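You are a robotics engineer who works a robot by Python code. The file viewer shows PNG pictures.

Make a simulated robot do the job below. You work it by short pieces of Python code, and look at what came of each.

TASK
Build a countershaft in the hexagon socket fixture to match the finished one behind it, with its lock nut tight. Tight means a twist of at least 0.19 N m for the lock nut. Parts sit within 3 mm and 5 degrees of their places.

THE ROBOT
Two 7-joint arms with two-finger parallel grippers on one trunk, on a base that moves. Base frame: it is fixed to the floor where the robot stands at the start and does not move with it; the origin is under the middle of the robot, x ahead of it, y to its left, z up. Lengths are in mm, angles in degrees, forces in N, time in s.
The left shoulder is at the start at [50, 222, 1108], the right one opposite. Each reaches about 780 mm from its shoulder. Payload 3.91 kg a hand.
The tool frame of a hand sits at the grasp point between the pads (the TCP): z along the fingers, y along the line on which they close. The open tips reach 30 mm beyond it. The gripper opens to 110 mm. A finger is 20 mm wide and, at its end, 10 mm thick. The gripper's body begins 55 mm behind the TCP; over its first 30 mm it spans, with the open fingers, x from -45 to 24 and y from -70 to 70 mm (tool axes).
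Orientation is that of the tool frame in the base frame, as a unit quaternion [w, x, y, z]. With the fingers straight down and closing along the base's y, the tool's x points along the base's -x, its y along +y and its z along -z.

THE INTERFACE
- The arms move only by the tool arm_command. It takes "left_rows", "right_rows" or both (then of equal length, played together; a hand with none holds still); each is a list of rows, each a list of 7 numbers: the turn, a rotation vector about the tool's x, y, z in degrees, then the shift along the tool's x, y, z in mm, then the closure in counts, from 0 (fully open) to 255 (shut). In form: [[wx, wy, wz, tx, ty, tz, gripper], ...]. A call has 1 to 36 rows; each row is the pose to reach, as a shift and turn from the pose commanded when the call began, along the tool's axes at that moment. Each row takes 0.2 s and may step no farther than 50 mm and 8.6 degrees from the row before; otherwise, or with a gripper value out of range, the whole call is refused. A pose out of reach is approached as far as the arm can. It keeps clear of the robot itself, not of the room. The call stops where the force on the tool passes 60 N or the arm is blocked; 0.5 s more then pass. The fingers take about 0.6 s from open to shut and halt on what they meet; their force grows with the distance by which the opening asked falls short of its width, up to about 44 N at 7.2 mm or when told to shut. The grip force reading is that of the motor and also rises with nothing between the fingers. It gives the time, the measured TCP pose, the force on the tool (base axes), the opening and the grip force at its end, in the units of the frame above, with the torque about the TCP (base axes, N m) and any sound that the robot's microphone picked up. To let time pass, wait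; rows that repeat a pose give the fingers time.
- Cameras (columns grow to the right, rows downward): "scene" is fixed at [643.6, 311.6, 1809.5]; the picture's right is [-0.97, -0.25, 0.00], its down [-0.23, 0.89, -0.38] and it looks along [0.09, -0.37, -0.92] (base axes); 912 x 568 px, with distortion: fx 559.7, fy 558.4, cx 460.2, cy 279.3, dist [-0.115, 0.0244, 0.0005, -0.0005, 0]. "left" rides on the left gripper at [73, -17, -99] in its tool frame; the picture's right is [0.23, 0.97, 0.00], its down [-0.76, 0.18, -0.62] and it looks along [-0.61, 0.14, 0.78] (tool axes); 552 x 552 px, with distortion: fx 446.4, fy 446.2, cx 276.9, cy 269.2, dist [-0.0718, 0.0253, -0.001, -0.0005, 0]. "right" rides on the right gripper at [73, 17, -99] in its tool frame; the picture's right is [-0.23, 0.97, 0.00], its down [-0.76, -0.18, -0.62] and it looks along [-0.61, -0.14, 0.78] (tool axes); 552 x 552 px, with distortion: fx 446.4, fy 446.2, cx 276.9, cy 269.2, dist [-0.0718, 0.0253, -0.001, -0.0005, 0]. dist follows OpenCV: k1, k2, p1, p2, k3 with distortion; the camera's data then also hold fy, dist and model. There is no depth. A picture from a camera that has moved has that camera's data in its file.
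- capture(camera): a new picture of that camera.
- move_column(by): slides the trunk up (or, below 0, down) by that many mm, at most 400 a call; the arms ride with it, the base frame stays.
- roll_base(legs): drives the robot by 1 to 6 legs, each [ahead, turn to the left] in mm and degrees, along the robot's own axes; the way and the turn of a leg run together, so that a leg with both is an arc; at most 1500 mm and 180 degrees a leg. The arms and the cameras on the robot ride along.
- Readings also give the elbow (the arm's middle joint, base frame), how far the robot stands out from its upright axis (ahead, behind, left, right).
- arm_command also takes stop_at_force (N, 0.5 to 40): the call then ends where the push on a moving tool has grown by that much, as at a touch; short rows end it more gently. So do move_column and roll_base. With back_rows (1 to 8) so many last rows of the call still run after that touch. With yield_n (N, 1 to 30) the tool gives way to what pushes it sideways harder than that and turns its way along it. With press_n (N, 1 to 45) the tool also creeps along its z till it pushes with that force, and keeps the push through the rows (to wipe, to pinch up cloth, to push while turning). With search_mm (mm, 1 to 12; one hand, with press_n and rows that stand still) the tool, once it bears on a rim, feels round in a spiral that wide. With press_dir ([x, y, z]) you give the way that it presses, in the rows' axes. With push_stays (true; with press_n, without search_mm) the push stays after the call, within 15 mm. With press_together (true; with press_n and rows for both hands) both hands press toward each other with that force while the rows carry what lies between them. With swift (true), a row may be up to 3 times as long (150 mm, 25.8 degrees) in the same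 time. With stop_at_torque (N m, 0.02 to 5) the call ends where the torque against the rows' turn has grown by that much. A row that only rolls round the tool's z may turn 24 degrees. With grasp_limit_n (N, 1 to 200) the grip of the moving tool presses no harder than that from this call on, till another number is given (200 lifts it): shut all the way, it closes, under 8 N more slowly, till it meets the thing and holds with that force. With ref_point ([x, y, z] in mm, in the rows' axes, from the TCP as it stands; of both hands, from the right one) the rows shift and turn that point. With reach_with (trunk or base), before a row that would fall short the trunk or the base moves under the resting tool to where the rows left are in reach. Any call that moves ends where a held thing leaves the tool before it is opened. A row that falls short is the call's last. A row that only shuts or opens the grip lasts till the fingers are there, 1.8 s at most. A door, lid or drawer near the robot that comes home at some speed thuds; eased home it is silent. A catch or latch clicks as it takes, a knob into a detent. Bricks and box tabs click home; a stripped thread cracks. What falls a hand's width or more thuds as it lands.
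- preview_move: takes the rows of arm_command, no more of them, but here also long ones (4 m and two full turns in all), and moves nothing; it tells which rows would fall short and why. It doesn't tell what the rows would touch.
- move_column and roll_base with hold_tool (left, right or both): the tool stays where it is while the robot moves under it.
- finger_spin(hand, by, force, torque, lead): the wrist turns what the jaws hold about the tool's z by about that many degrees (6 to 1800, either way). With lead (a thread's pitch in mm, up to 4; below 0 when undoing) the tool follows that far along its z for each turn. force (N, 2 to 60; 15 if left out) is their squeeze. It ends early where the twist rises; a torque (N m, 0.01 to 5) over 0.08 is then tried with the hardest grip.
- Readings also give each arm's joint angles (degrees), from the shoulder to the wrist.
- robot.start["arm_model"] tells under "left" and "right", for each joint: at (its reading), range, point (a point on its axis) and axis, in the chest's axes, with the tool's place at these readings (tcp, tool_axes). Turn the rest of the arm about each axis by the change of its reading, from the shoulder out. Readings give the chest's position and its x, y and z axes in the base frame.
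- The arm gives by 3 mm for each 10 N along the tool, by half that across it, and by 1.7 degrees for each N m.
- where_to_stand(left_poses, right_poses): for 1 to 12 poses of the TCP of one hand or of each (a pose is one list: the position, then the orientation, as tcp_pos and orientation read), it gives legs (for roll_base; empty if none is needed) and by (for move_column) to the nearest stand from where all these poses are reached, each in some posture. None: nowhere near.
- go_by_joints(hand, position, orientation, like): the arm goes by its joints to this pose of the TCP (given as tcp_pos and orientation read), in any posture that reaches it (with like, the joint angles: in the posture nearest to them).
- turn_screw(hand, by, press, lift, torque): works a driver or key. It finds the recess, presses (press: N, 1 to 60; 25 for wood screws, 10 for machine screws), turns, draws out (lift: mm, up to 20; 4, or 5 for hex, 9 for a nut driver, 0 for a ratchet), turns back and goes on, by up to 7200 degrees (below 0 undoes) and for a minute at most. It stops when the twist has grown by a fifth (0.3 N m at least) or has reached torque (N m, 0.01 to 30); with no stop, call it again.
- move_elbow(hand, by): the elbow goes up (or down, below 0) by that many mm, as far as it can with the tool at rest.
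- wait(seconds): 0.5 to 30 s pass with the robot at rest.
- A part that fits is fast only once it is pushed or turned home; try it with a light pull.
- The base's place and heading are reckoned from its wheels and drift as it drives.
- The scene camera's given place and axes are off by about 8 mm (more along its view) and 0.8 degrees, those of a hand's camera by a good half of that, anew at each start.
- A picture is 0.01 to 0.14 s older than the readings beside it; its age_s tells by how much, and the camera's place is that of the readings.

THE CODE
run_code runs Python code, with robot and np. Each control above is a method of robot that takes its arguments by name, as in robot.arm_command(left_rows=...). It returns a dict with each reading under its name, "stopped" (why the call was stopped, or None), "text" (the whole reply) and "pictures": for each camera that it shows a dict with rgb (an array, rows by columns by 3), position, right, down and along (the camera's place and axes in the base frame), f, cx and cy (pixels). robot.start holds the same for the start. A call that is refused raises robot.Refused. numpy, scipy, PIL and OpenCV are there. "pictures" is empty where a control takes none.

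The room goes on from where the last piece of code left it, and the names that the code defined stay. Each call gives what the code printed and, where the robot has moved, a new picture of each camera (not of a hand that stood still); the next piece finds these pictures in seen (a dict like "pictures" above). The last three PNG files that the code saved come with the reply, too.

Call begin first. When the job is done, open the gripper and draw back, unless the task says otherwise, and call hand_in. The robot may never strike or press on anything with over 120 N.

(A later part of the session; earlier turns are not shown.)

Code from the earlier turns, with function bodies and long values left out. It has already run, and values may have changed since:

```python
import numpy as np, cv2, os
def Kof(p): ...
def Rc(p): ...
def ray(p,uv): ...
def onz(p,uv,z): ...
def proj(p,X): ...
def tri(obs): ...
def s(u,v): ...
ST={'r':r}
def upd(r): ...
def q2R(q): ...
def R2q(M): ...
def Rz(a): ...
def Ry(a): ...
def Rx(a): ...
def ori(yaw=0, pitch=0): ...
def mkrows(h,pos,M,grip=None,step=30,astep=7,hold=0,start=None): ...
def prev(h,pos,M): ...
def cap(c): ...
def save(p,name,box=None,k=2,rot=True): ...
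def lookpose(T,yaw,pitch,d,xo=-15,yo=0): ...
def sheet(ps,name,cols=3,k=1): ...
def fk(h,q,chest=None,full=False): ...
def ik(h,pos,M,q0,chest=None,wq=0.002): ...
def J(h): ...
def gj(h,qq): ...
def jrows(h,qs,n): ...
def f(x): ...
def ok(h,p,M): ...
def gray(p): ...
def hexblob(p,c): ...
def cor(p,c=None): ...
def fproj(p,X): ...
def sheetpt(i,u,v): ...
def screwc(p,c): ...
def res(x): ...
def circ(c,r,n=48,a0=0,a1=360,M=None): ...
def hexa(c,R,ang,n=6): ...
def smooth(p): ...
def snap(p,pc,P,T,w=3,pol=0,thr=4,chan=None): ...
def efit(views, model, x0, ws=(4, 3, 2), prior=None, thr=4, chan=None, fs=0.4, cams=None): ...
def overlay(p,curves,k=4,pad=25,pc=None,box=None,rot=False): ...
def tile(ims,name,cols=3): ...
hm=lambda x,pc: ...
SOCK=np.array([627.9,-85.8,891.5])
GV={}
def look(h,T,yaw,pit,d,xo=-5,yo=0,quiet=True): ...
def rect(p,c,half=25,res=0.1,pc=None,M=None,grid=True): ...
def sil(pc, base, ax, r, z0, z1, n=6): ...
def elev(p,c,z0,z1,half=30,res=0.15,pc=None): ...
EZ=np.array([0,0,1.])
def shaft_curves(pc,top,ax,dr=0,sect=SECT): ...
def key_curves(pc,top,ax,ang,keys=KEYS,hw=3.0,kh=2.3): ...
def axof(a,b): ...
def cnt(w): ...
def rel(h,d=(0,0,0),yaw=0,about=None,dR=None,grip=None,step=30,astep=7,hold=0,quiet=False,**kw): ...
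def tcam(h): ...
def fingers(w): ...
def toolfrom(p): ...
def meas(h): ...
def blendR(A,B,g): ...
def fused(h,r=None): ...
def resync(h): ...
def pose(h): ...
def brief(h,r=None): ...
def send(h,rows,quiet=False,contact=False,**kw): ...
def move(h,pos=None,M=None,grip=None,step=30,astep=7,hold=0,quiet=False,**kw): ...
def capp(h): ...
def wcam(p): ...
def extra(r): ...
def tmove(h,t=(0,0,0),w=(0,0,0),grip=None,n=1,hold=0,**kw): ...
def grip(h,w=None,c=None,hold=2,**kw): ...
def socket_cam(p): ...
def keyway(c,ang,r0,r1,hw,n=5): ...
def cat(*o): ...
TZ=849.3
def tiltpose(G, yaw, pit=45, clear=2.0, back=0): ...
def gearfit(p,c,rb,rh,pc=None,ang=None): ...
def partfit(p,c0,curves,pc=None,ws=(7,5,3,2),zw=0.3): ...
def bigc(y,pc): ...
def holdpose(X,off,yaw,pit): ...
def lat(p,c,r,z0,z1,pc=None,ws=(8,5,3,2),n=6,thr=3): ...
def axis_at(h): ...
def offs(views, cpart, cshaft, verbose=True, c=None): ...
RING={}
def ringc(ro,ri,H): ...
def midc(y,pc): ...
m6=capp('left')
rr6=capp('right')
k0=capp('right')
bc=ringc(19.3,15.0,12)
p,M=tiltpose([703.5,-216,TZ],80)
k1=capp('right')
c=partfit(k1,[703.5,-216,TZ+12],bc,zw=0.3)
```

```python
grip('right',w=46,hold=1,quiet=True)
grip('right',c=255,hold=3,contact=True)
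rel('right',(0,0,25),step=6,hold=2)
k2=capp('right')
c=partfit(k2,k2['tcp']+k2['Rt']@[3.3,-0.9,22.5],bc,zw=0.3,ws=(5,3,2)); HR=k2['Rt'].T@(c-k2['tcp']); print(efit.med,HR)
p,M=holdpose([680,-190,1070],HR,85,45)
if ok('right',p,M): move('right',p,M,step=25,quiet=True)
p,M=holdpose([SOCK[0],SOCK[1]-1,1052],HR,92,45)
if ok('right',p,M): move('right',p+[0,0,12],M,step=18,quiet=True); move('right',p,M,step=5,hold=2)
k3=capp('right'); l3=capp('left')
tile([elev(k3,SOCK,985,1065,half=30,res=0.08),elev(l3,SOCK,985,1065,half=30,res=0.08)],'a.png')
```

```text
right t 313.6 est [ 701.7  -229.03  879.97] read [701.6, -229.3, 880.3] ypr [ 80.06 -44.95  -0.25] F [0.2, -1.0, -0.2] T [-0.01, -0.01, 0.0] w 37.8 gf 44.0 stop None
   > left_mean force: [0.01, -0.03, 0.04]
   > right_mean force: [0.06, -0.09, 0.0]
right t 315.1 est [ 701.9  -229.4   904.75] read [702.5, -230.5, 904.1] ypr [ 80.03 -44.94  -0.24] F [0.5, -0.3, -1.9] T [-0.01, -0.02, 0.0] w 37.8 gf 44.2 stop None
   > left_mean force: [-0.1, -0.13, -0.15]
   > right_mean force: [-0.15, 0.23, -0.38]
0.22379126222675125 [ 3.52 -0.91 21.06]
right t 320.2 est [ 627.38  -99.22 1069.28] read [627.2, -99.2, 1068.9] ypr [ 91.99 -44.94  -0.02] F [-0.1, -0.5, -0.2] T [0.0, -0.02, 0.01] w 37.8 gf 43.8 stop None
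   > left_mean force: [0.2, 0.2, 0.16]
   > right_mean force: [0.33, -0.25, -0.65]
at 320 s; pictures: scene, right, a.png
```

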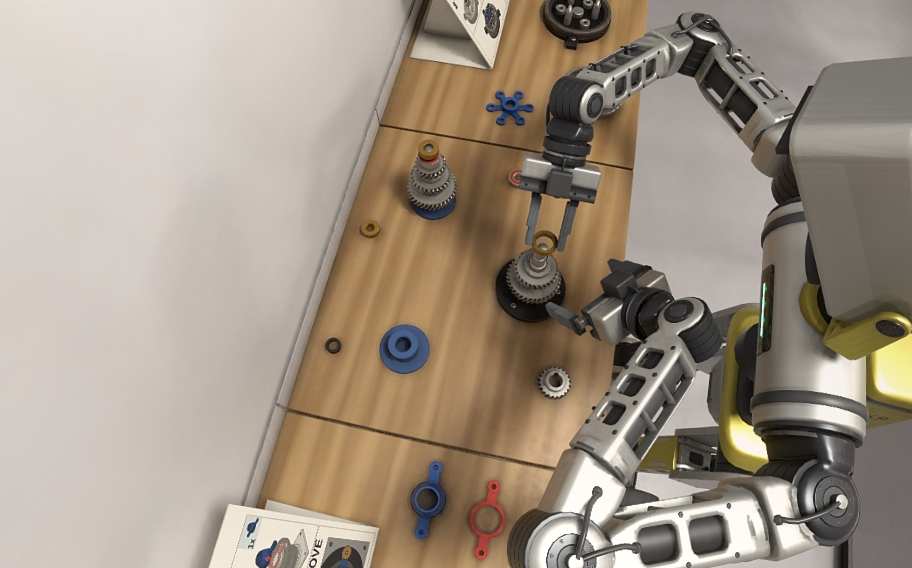

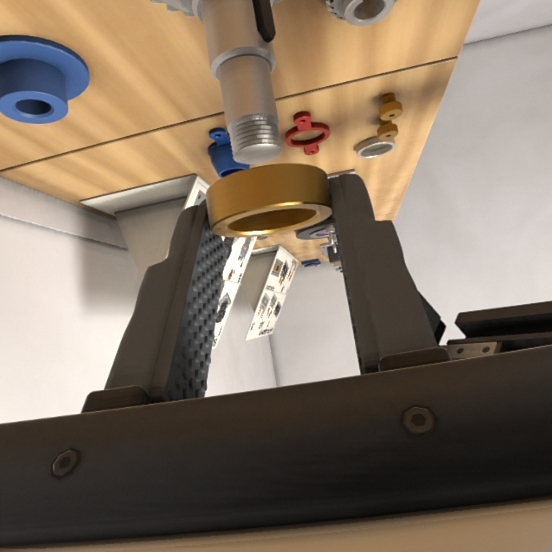

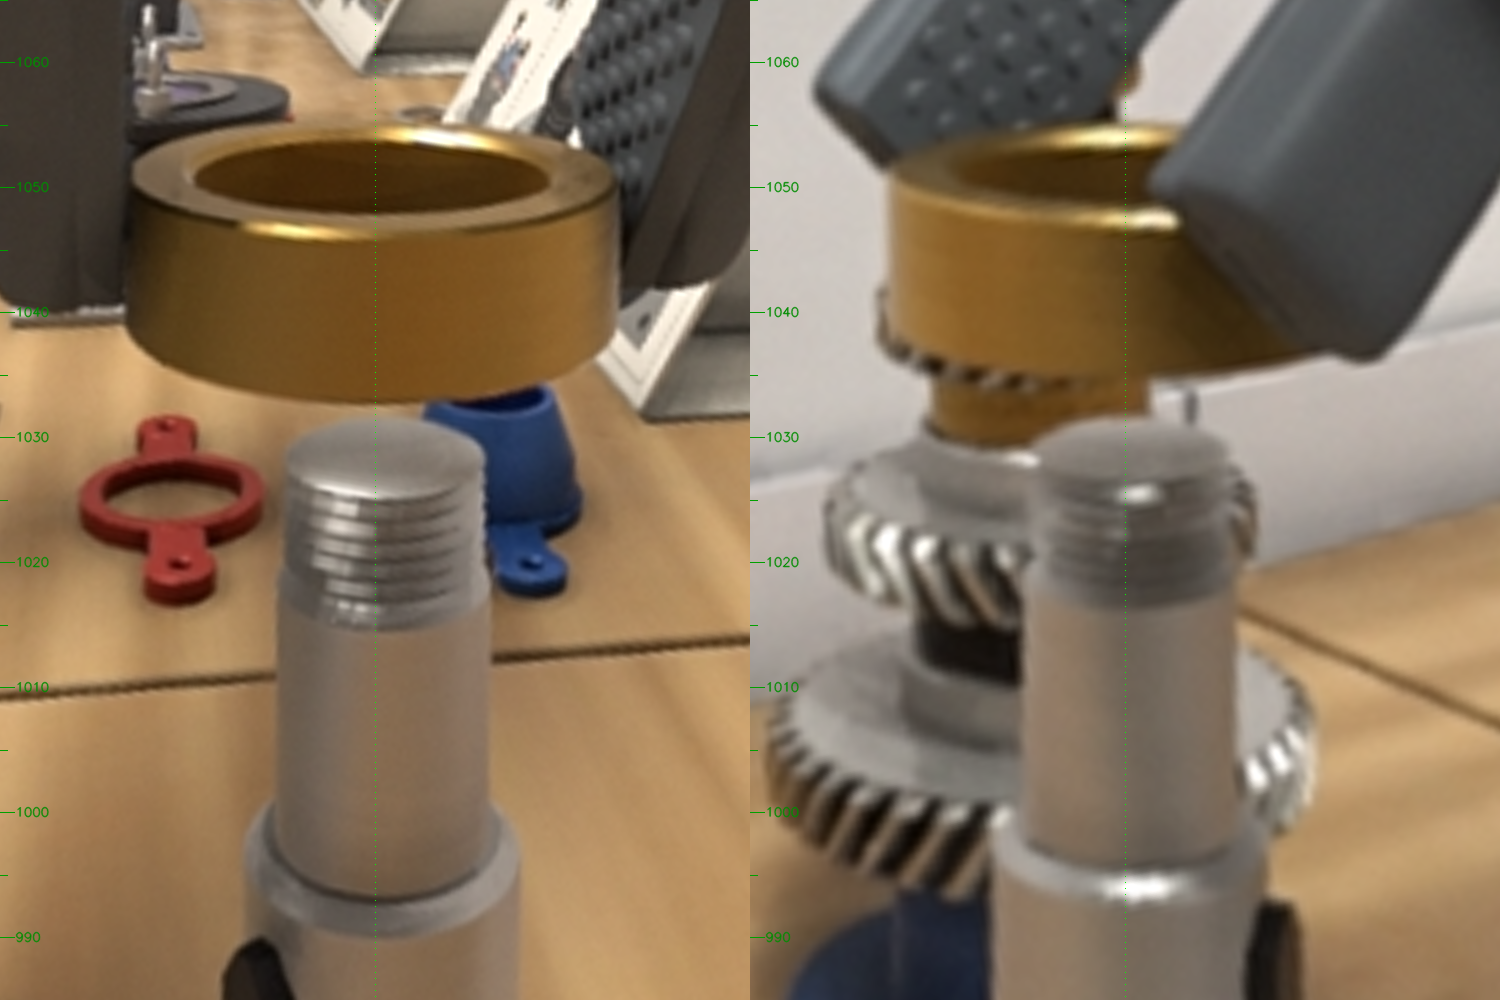

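```python
rel('right',(0.75,-0.9,0),quiet=True)
rel('right',(0,0,-39),step=4,hold=3,stop_at_force=3)
k4=capp('right'); l4=capp('left')
tile([elev(k4,SOCK,965,1035,half=30,res=0.08),elev(l4,SOCK,965,1035,half=30,res=0.08)],'a.png')
```

```text
right t 323.4 est [ 627.97 -100.59 1030.05] read [626.9, -102.0, 1028.8] ypr [ 91.99 -44.86  -0.05] F [0.1, -0.3, -0.7] T [-0.02, -0.01, 0.01] w 37.8 gf 44.2 stop None
   > left_mean force: [0.31, -0.09, 0.13]
   > right_mean force: [-0.08, 0.0, -0.53]
at 323 s; pictures: scene, right, a.png
```

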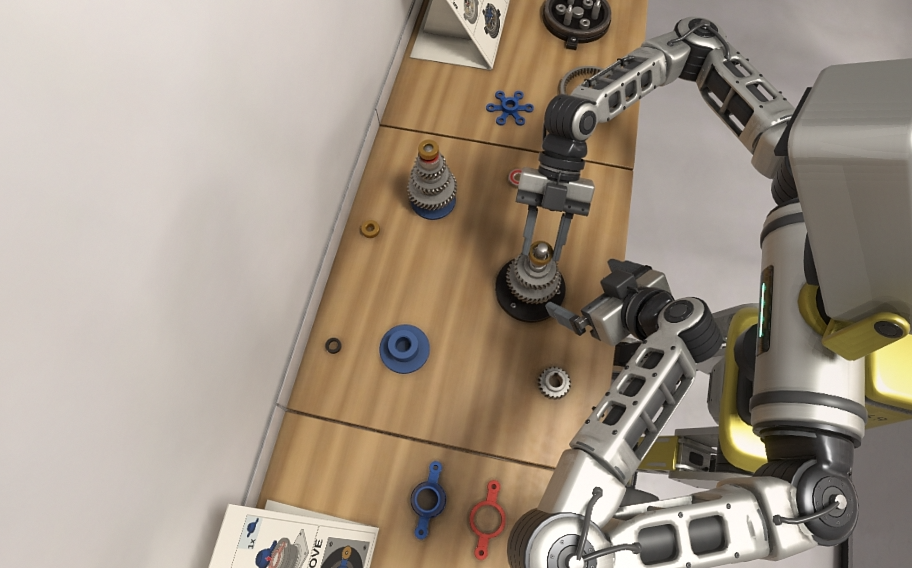

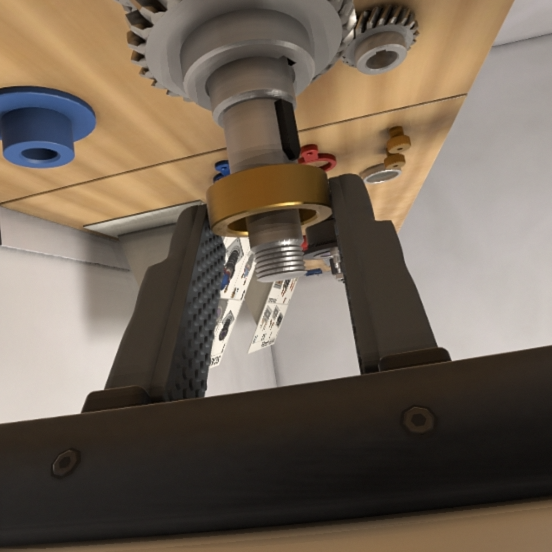

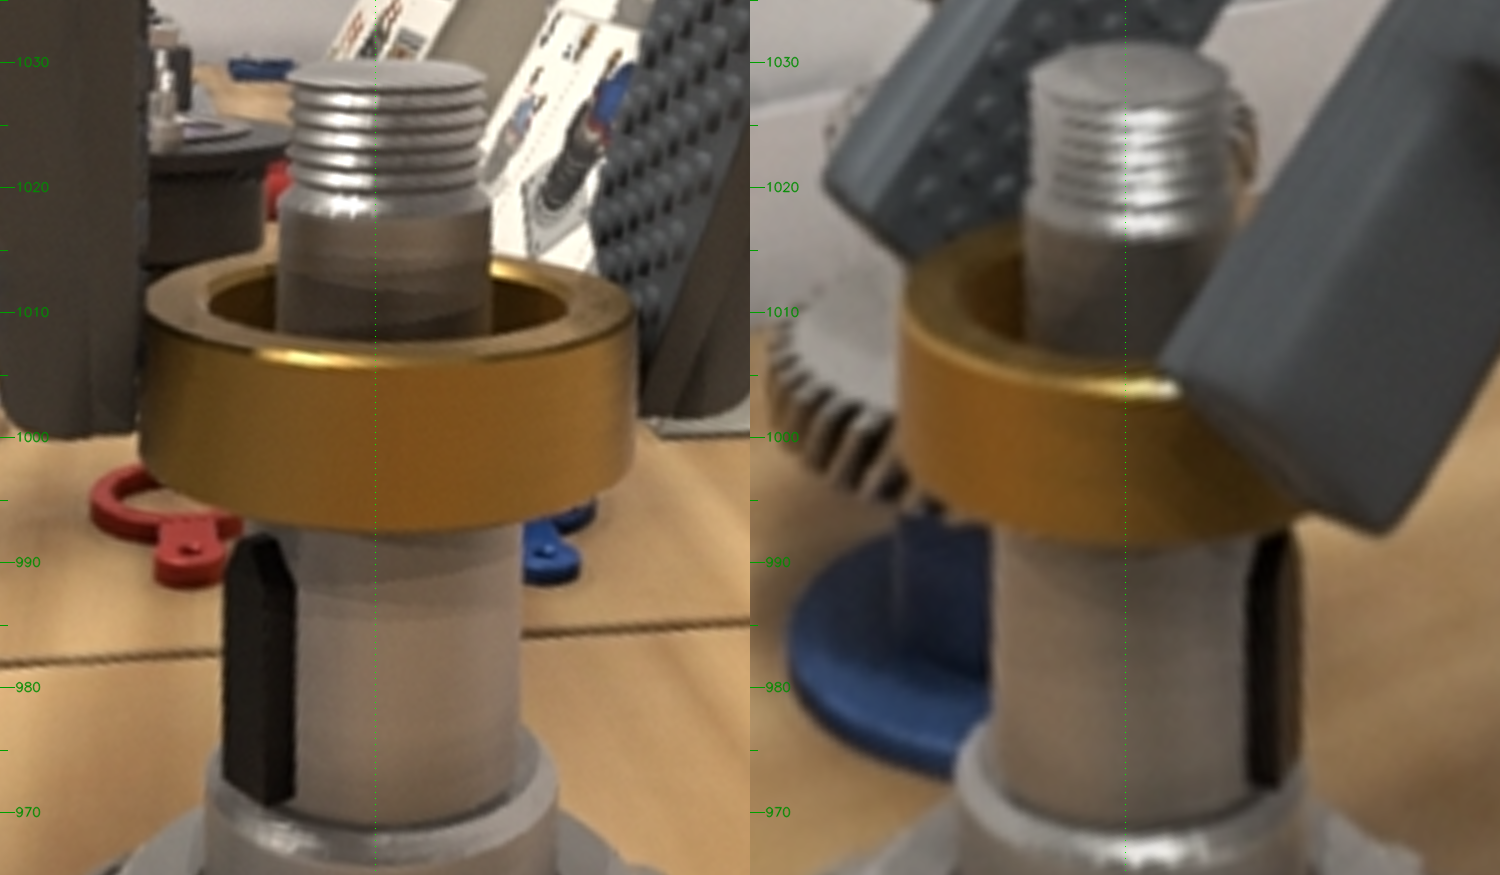

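```python
rel('right',(-0.3,0.5,0),quiet=True)
rel('right',(0,0,-20),step=1.5,hold=2,stop_at_force=4)
if not ST['r']['stopped']: rel('right',(0,0,-20),step=1.5,hold=1,stop_at_force=7,contact=True)
k5=capp('right'); l5=capp('left')
tile([elev(k5,SOCK,945,1015,half=30,res=0.08),elev(l5,SOCK,945,1015,half=30,res=0.08)],'a.png')
```

```text
right t 327.1 est [ 627.73 -100.73 1010.02] read [628.5, -101.7, 1010.8] ypr [ 92.   -44.81  -0.12] F [0.1, -0.5, -0.2] T [0.0, 0.01, -0.01] w 37.8 gf 43.5 stop None
   > left_mean force: [0.64, -0.08, -0.07]
   > right_mean force: [-0.03, -0.17, -1.19]
right t 330.7 est [627.7 -99.3 993. ] read [627.7, -99.3, 993.0] ypr [ 92.06 -44.71  -0.32] F [0.1, -0.5, 0.6] T [0.03, -0.04, 0.01] w 37.8 gf 43.6 stop stopped in row 15 (right hand): the force on the tool changed by as much as was asked; the commanded pose now lies on the row's line, as far along as the tool got
   > stopped in row 15 (right hand): the force on the tool changed by as much as was asked; the commanded pose now lies on the row's line, as far along as the tool got
at 331 s; pictures: scene, right, a.png
```

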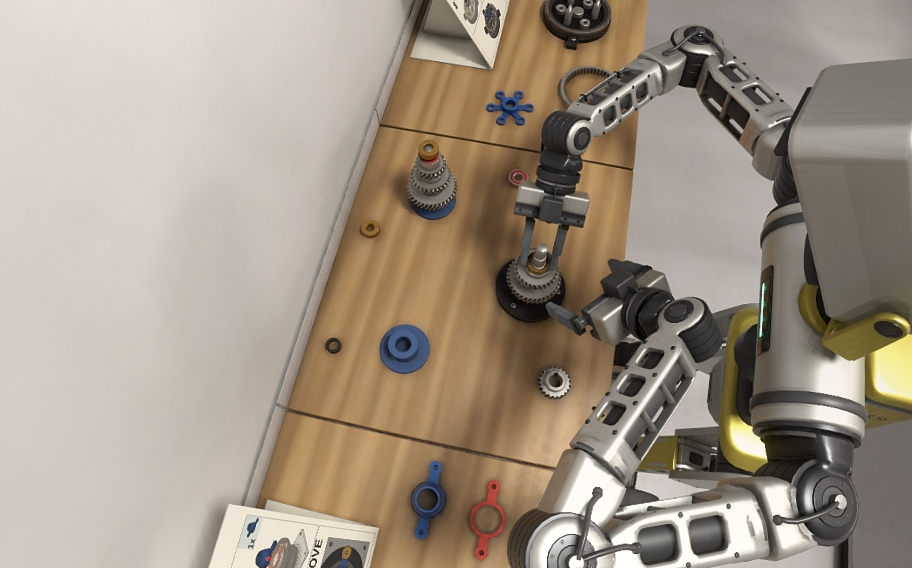

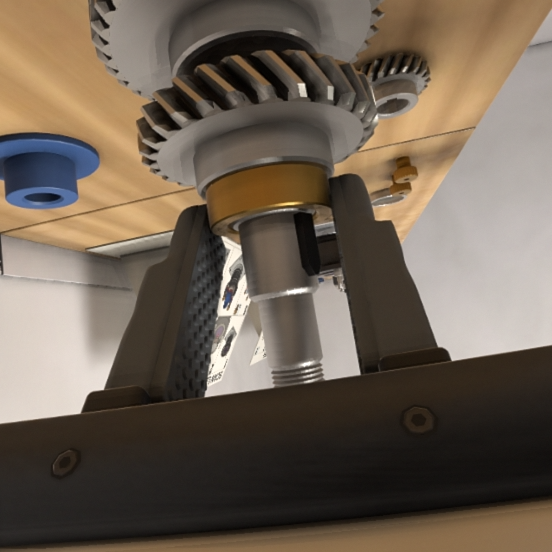

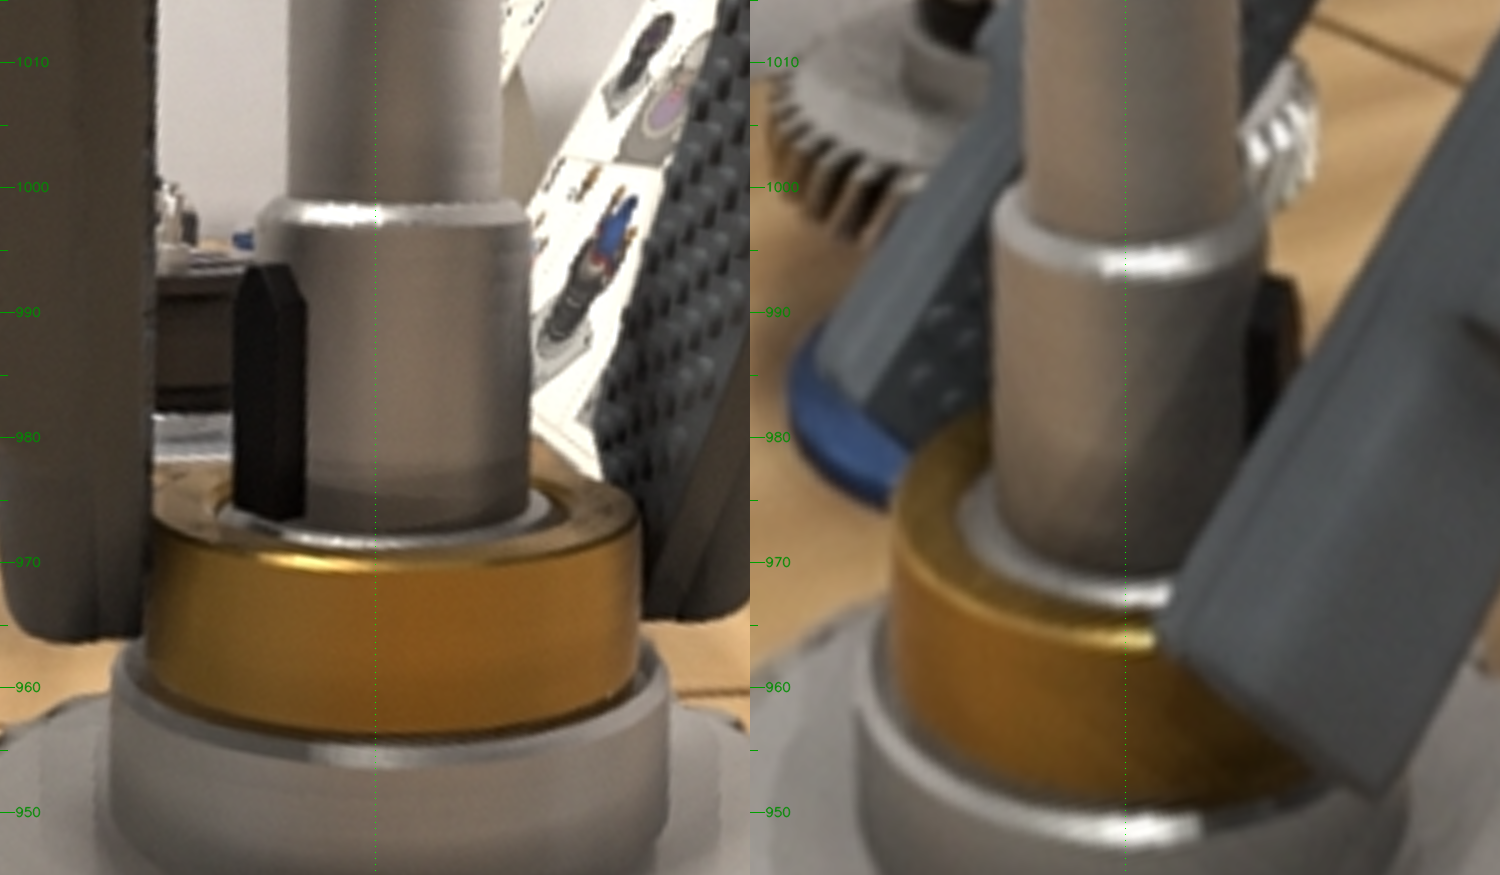

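```python
grip('right',w=62,hold=3)
tmove('right',(0,0,-60),n=5,quiet=True)
p,M=lookpose([SOCK[0],SOCK[1],1000],95,42,150,xo=-25)
move('right',p,M,grip=0,quiet=True); print(p)
move('left',[540,50,1040],ori(0,20),quiet=True)
GV['small2']=[look('left',[549.5,78,873],50,0,80)]
def smc(y,pc): return cat(circ(y,12.2,60,305,615),circ(y,17.3,60))
for p in GV['small2']+GV['small']:
    y=efit([p],lambda y,pc: cat(circ([y[0],y[1],TZ+24],y[2],60,300,618),circ([y[0],y[1],TZ+24],y[3])),[549.5,78,12.2,17.3],ws=(6,4,3,2)); 
    k=efit([p],lambda k,pc: keyway(np.r_[y[:2],TZ+24],k[0],12.2,k[1],k[2]),[279,14,3.3],ws=(3,2),thr=15); print(y,k)
for pit in (0,30,45):
  for G,yy in (([549.5,78,TZ],50),([628,-86,1045],-17),([628,-86,976],-17)):
    p,M=tiltpose(G,yy,pit); q,e=ik('left',p,M,J('left')); print(pit,yy,p,q,round(e,1))
```

```text
right t 331.9 est [627.7 -99.3 993. ] read [627.7, -99.3, 993.0] ypr [ 92.06 -44.71  -0.32] F [0.0, 0.8, 0.6] T [0.0, -0.03, -0.01] w 62.7 gf 0.1 stop None
   > left_mean force: [0.28, -0.07, 0.11]
   > right_mean force: [0.23, -0.02, -0.21]
[ 638.27 -204.3  1094.74]
[548.85  77.66  12.19  17.16] [278.48  14.07   3.37]
[549.73  77.12  12.2   17.28] [278.73  14.18   3.39]
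[548.43  77.31  12.18  17.16] [279.02  13.99   3.31]
[548.62  78.01  12.27  17.26] [278.75  14.08   3.32]
0 50 [555.93  85.66 881.3 ] [  80.99   33.41 -101.58  120.82 -105.14   79.87  -40.34] 0.0
0 -17 [ 637.56  -88.92 1077.  ] [ 109.74   -2.26  -96.1    76.98  -69.23   88.02 -119.04] 0.0
0 -17 [ 637.56  -88.92 1008.  ] [  99.61   -1.75  -96.49   79.94  -79.32   85.08 -116.18] 0.0
30 50 [545.42  73.14 882.28] [  94.66    6.29 -120.4   120.3  -108.85   91.22  -12.46] 0.0
30 -17 [ 621.94  -84.15 1077.98] [ 111.71    5.39  -95.23  106.78 -100.36   78.3   -92.49] 0.0
30 -17 [ 621.94  -84.15 1008.98] [ 102.73    4.28 -100.33  108.47 -111.49   76.57  -87.73] 0.0
45 50 [540.41  67.17 879.58] [  95.24   -7.91 -126.7   114.98 -105.73   98.95   -3.83] 0.0
45 -17 [ 614.48  -81.87 1075.28] [ 115.06    4.74 -100.81  117.69 -117.3    77.46  -76.37] 0.0
45 -17 [ 614.48  -81.87 1006.28] [ 106.59    1.97 -108.23  117.86 -128.98   77.25  -70.16] 0.0
at 338 s; pictures: scene, right, left
```

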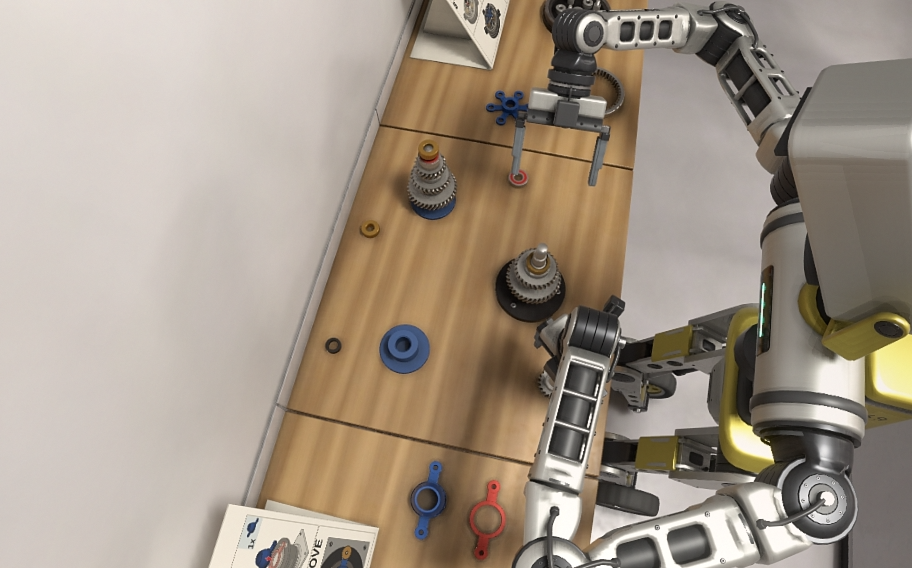

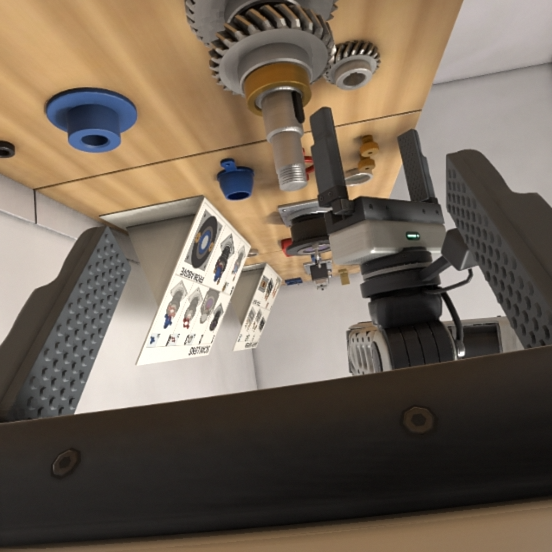

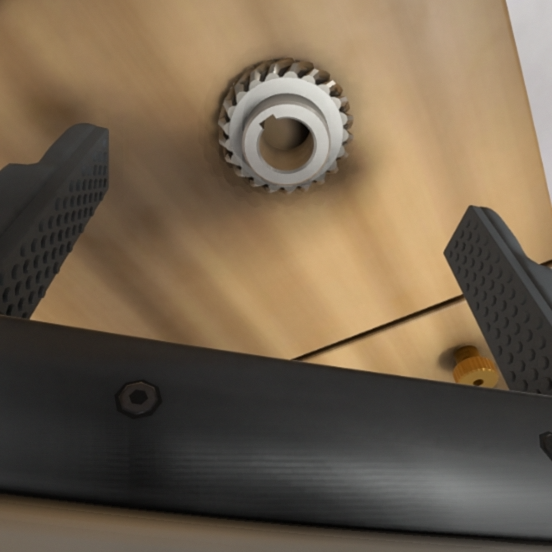

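```python
GS=np.array([548.9,77.5,TZ])
p,M=tiltpose(GS,50,30,back=0.5)
if ok('left',p+[0,0,45],M): move('left',p+[0,0,45],M,grip=cnt(78),hold=1,quiet=True,step=15)
if ok('left',p,M):
    move('left',p+[0,0,6],M,step=10,hold=1,stop_at_force=4,quiet=True)
    if not ST['r']['stopped']:
        r=rel('left',(0,0,-12),step=1.0,stop_at_force=2.5)
        rel('left',(0,0,1.5),hold=3)
print(J('left'))
m1=capp('left')
def smc(y,pc): return cat(circ(y,12.2,60),circ(y,17.25,60),sil(pc,y,EZ,18,-8,-2,4))
c=partfit(m1,GS+[0,0,24],smc); print(c,efit.med, m1['Rt'].T@(c-m1['tcp']))
print('corner',m1['tcp']+m1['Rt']@[10,0,30])
tile([overlay(m1,[smc(c,wcam(m1))[0],circ(c-[0,0,10],29)[0],circ(c-[0,0,24],29)[0]],k=4,pc=wcam(m1))],'a.png')
```

```text
left t 344.1 est [545.2  72.5 882.1] read [545.2, 72.5, 882.1] ypr [ 50.1  -30.07   0.02] F [-0.4, 0.0, 0.5] T [0.02, -0.02, -0.04] w 77.7 gf 0.1 stop stopped in row 10 (left hand): the force on the tool changed by as much as was asked; the commanded pose now lies on the row's line, as far along as the tool got
   > stopped in row 10 (left hand): the force on the tool changed by as much as was asked; the commanded pose now lies on the row's line, as far along as the tool got
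left t 345.0 est [545.2  72.8 883.2] read [545.2, 73.1, 882.8] ypr [ 50.04 -30.08   0.03] F [0.7, -0.7, -0.5] T [0.0, 0.01, -0.01] w 77.7 gf 0.1 stop None
   > left_mean force: [0.06, -0.21, -0.14]
   > right_mean force: [-0.05, 0.15, -0.15]
[  87.2    9.6 -114.7  119.8 -113.7   98.9  -15.3]
[550.3   79.36 872.58] 0.4182734927636132 [-1.86  0.3  13.35]
corner [549.29  77.7  852.23]
at 345 s; pictures: scene, left, a.png
```

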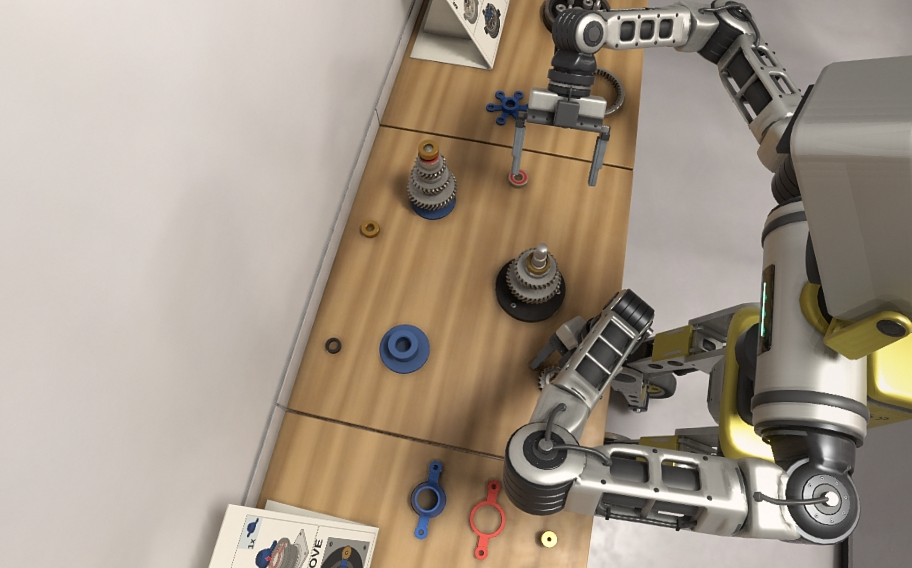

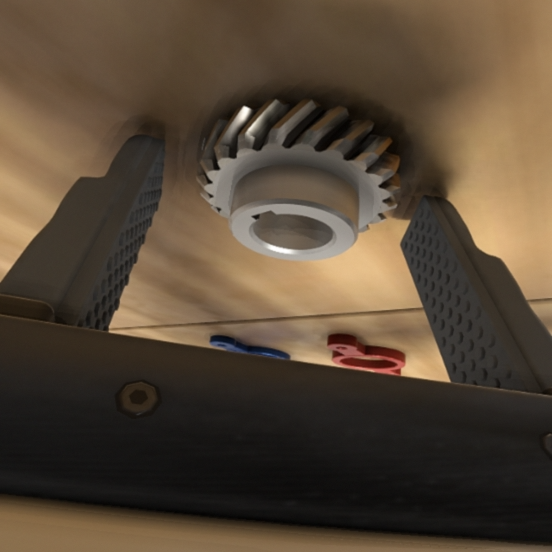

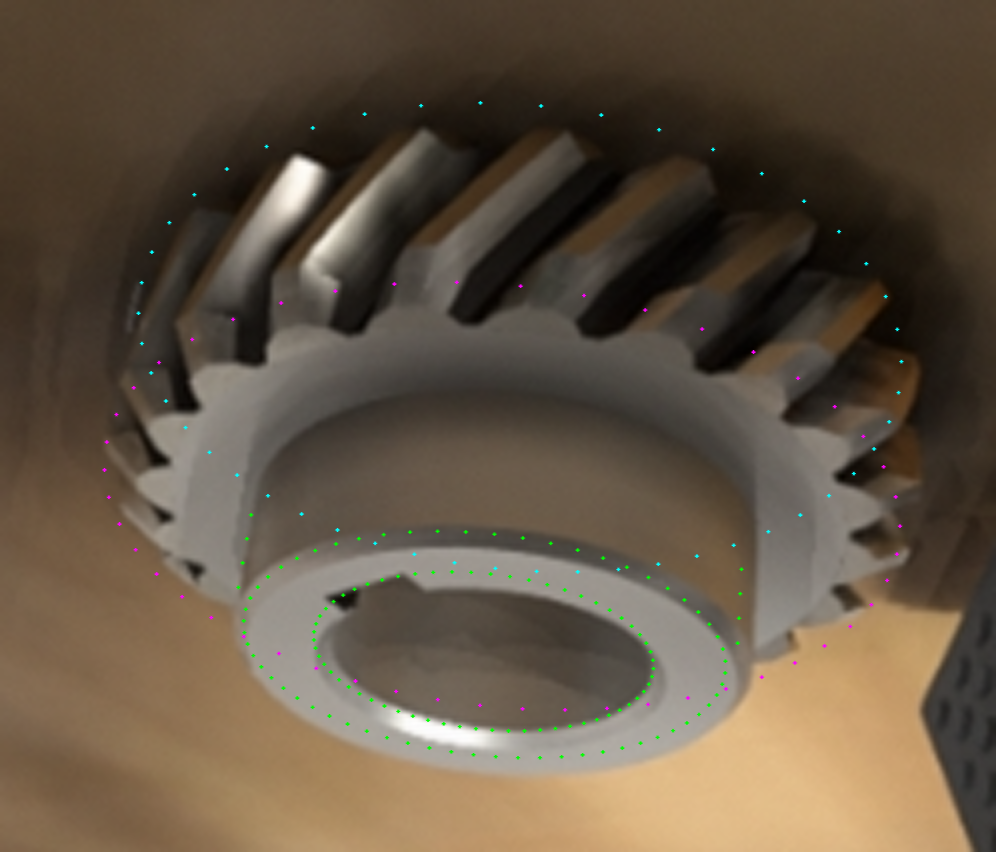

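```python
grip('left',w=66,hold=1,quiet=True)
grip('left',c=255,hold=3,contact=True)
rel('left',(0,0,25),step=6,hold=2)
m2=capp('left'); pc=wcam(m2)
c0=m2['tcp']+m2['Rt']@[-1.6,0.6,10.9]
c=partfit(m2,c0,smc,ws=(3,2,2)); HS=m2['Rt'].T@(c-m2['tcp']); print(efit.med,HS)
k=efit([m2],lambda k,pc: keyway(c,k[0],12.2,k[1],k[2]),[278.7,14.1,3.35],ws=(3,2),thr=10,cams=[pc]); print(k)
tile([overlay(m2,[smc(c,pc)[0],keyway(c,k[0],12.2,k[1],k[2])[0]],k=5,pc=pc),rect(m2,c,half=22,res=0.07,pc=pc)],'a.png')
```

```text
left t 347.0 est [545.2   72.9  883.07] read [545.2, 73.1, 882.8] ypr [ 50.05 -30.09   0.07] F [-0.4, 0.0, -0.3] T [0.0, 0.0, 0.0] w 57.1 gf 43.9 stop None
   > left_mean force: [-0.17, -0.1, -0.12]
   > right_mean force: [0.08, 0.0, -0.1]
left t 348.5 est [545.03  72.72 907.83] read [544.5, 72.2, 907.1] ypr [ 50.03 -30.1    0.09] F [0.2, -0.3, -2.1] T [-0.02, 0.04, 0.0] w 57.1 gf 43.5 stop None
   > left_mean force: [0.26, 0.17, -2.13]
   > right_mean force: [0.02, 0.1, -0.24]
0.20494966892363395 [-0.68  0.44  9.44]
[278.11  14.05   3.37]
at 349 s; pictures: scene, left, a.png
```

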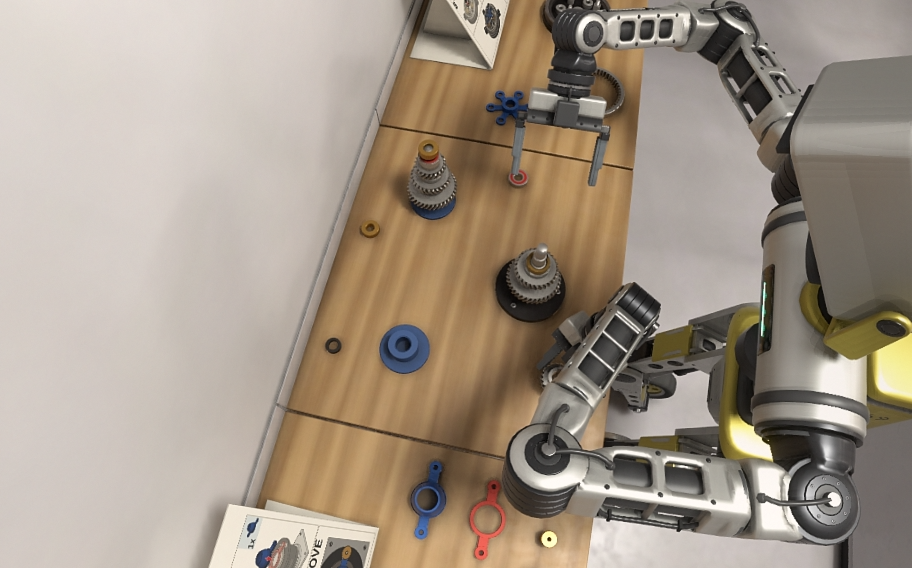

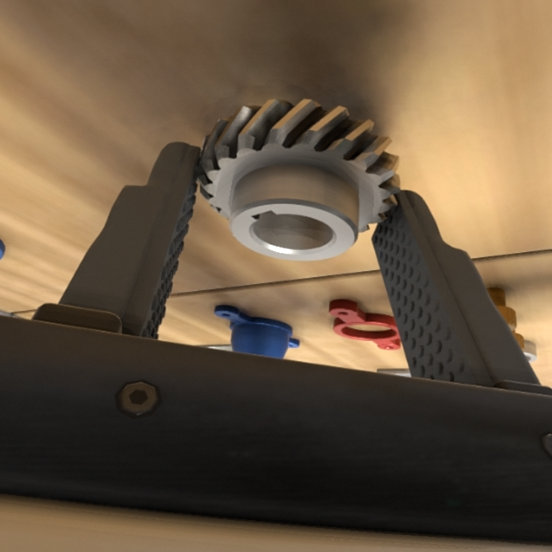

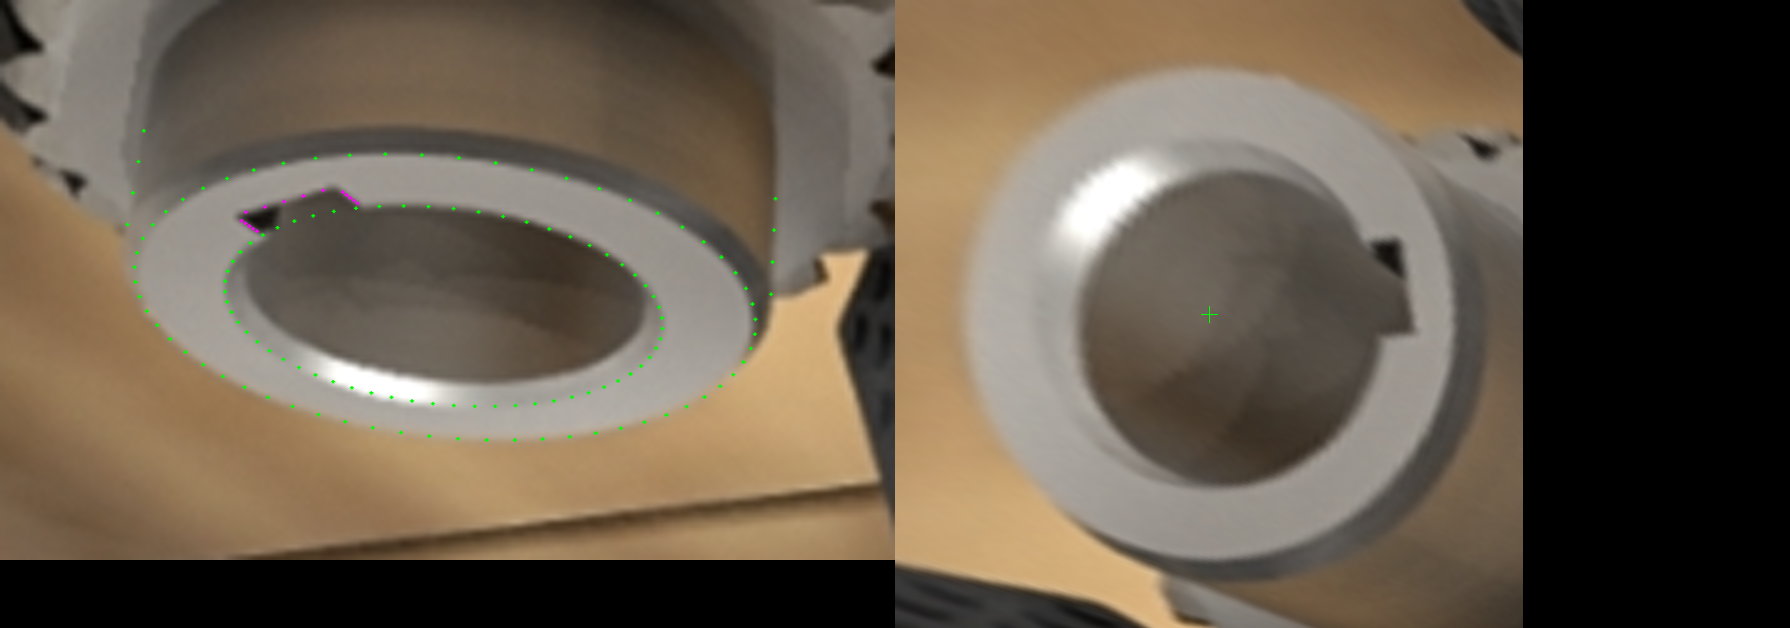

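```python
HS2=HS+3.0*np.array([-0.866,0,0.5])
p,M=holdpose([570,50,1075],HS2,15,30)
if ok('left',p,M): move('left',p,M,step=20,quiet=True)
p,M=holdpose([SOCK[0],SOCK[1],1072],HS2,-15.8,30)
if ok('left',p,M): move('left',p,M,step=18,quiet=True); rel('left',(0,0,-8),step=4,hold=3)
m3=capp('left'); rr3=capp('right')
tile([elev(m3,SOCK,975,1075,half=32,res=0.09),elev(rr3,SOCK,975,1075,half=32,res=0.09)],'a.png')
```

```text
left t 353.9 est [ 619.71  -84.01 1071.81] read [619.7, -83.7, 1071.5] ypr [-15.83 -29.94   0.01] F [0.3, -0.2, -2.3] T [-0.01, 0.03, 0.03] w 57.1 gf 43.5 stop None
   > left_mean force: [-0.17, -0.04, -2.55]
   > right_mean force: [0.11, 0.3, -0.22]
at 354 s; pictures: scene, left, a.png
```

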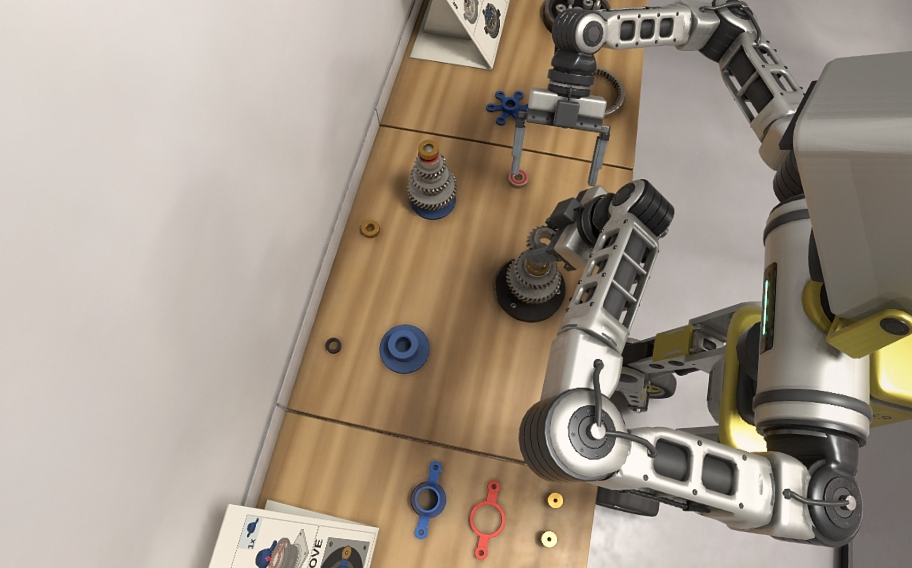

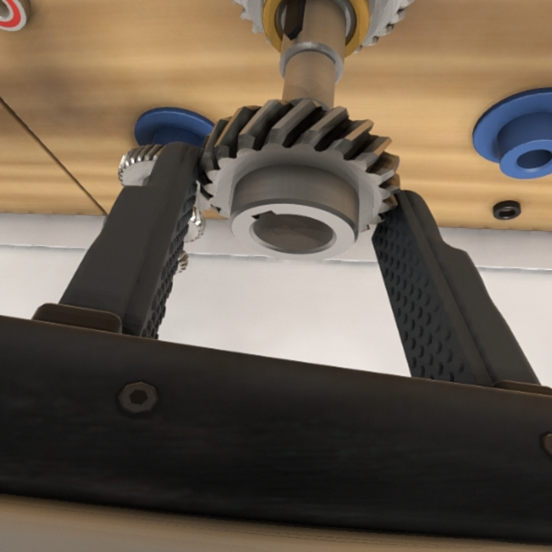

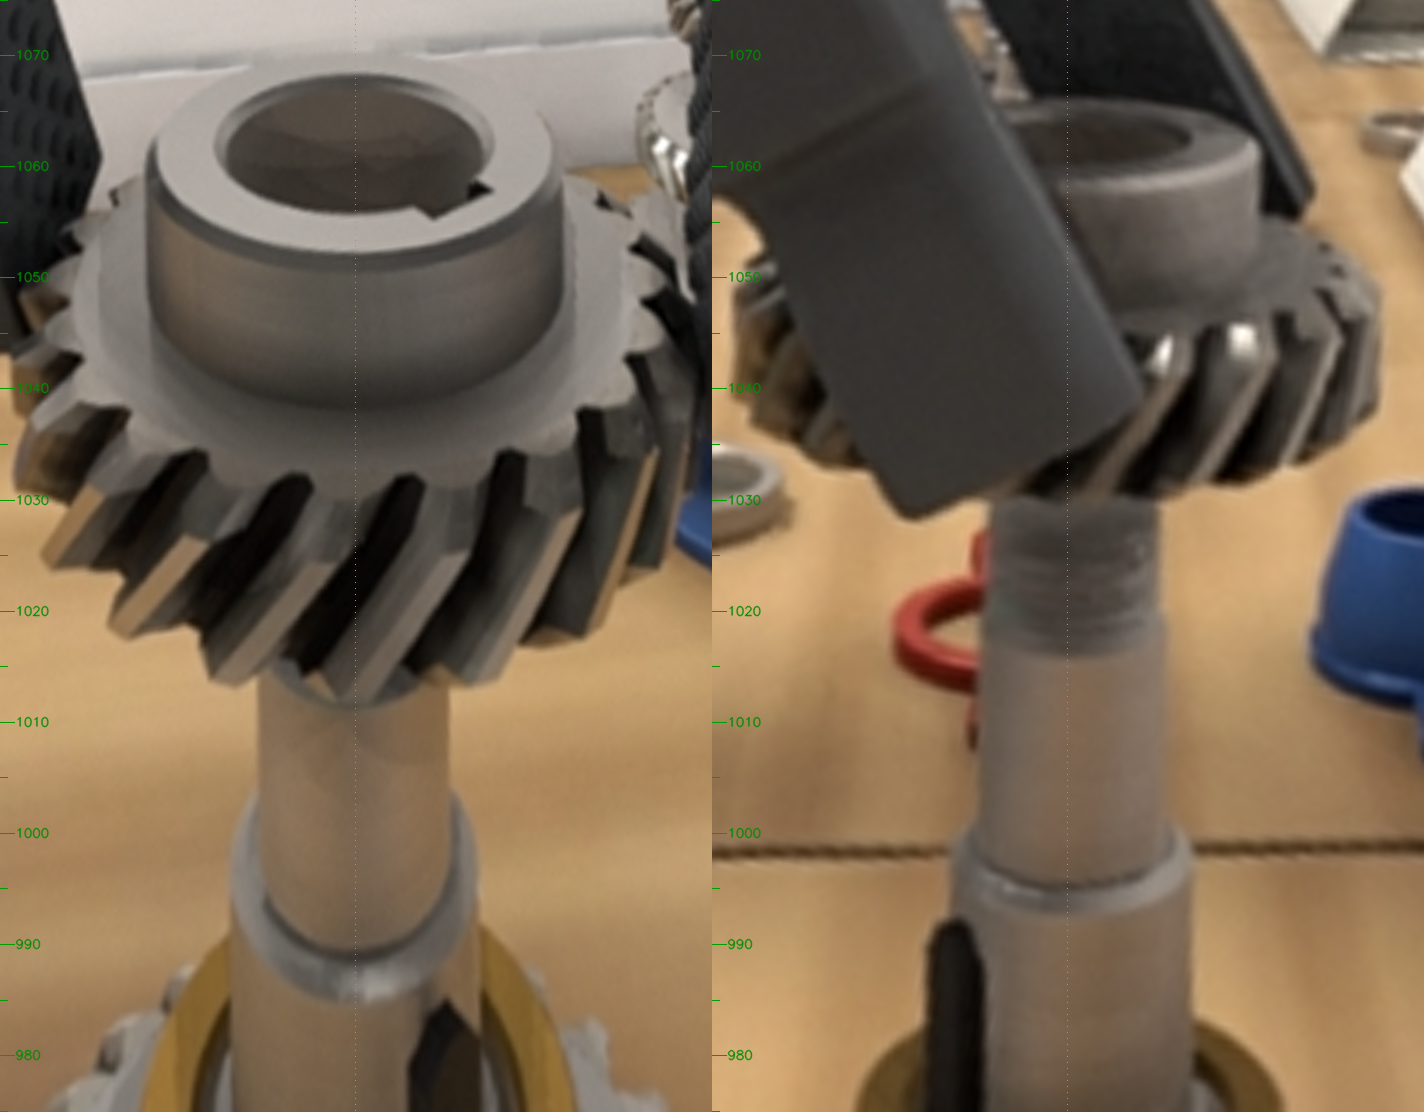

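```python
rel('left',(1.4,-0.2,0),quiet=True)
rel('left',(0,0,-34),step=3,hold=3,stop_at_force=3)
m4=capp('left'); rr4=capp('right')
tile([elev(m4,SOCK,955,1045,half=32,res=0.09),elev(rr4,SOCK,955,1045,half=32,res=0.09)],'a.png')
```

```text
left t 357.5 est [ 620.77  -84.15 1037.78] read [619.8, -84.0, 1036.7] ypr [-15.79 -29.93   0.01] F [-0.1, 0.4, -3.0] T [-0.02, 0.0, 0.02] w 57.1 gf 43.9 stop None
   > left_mean force: [-0.07, -0.11, -2.71]
   > right_mean force: [0.14, -0.01, 0.16]
at 358 s; pictures: scene, left, a.png
```

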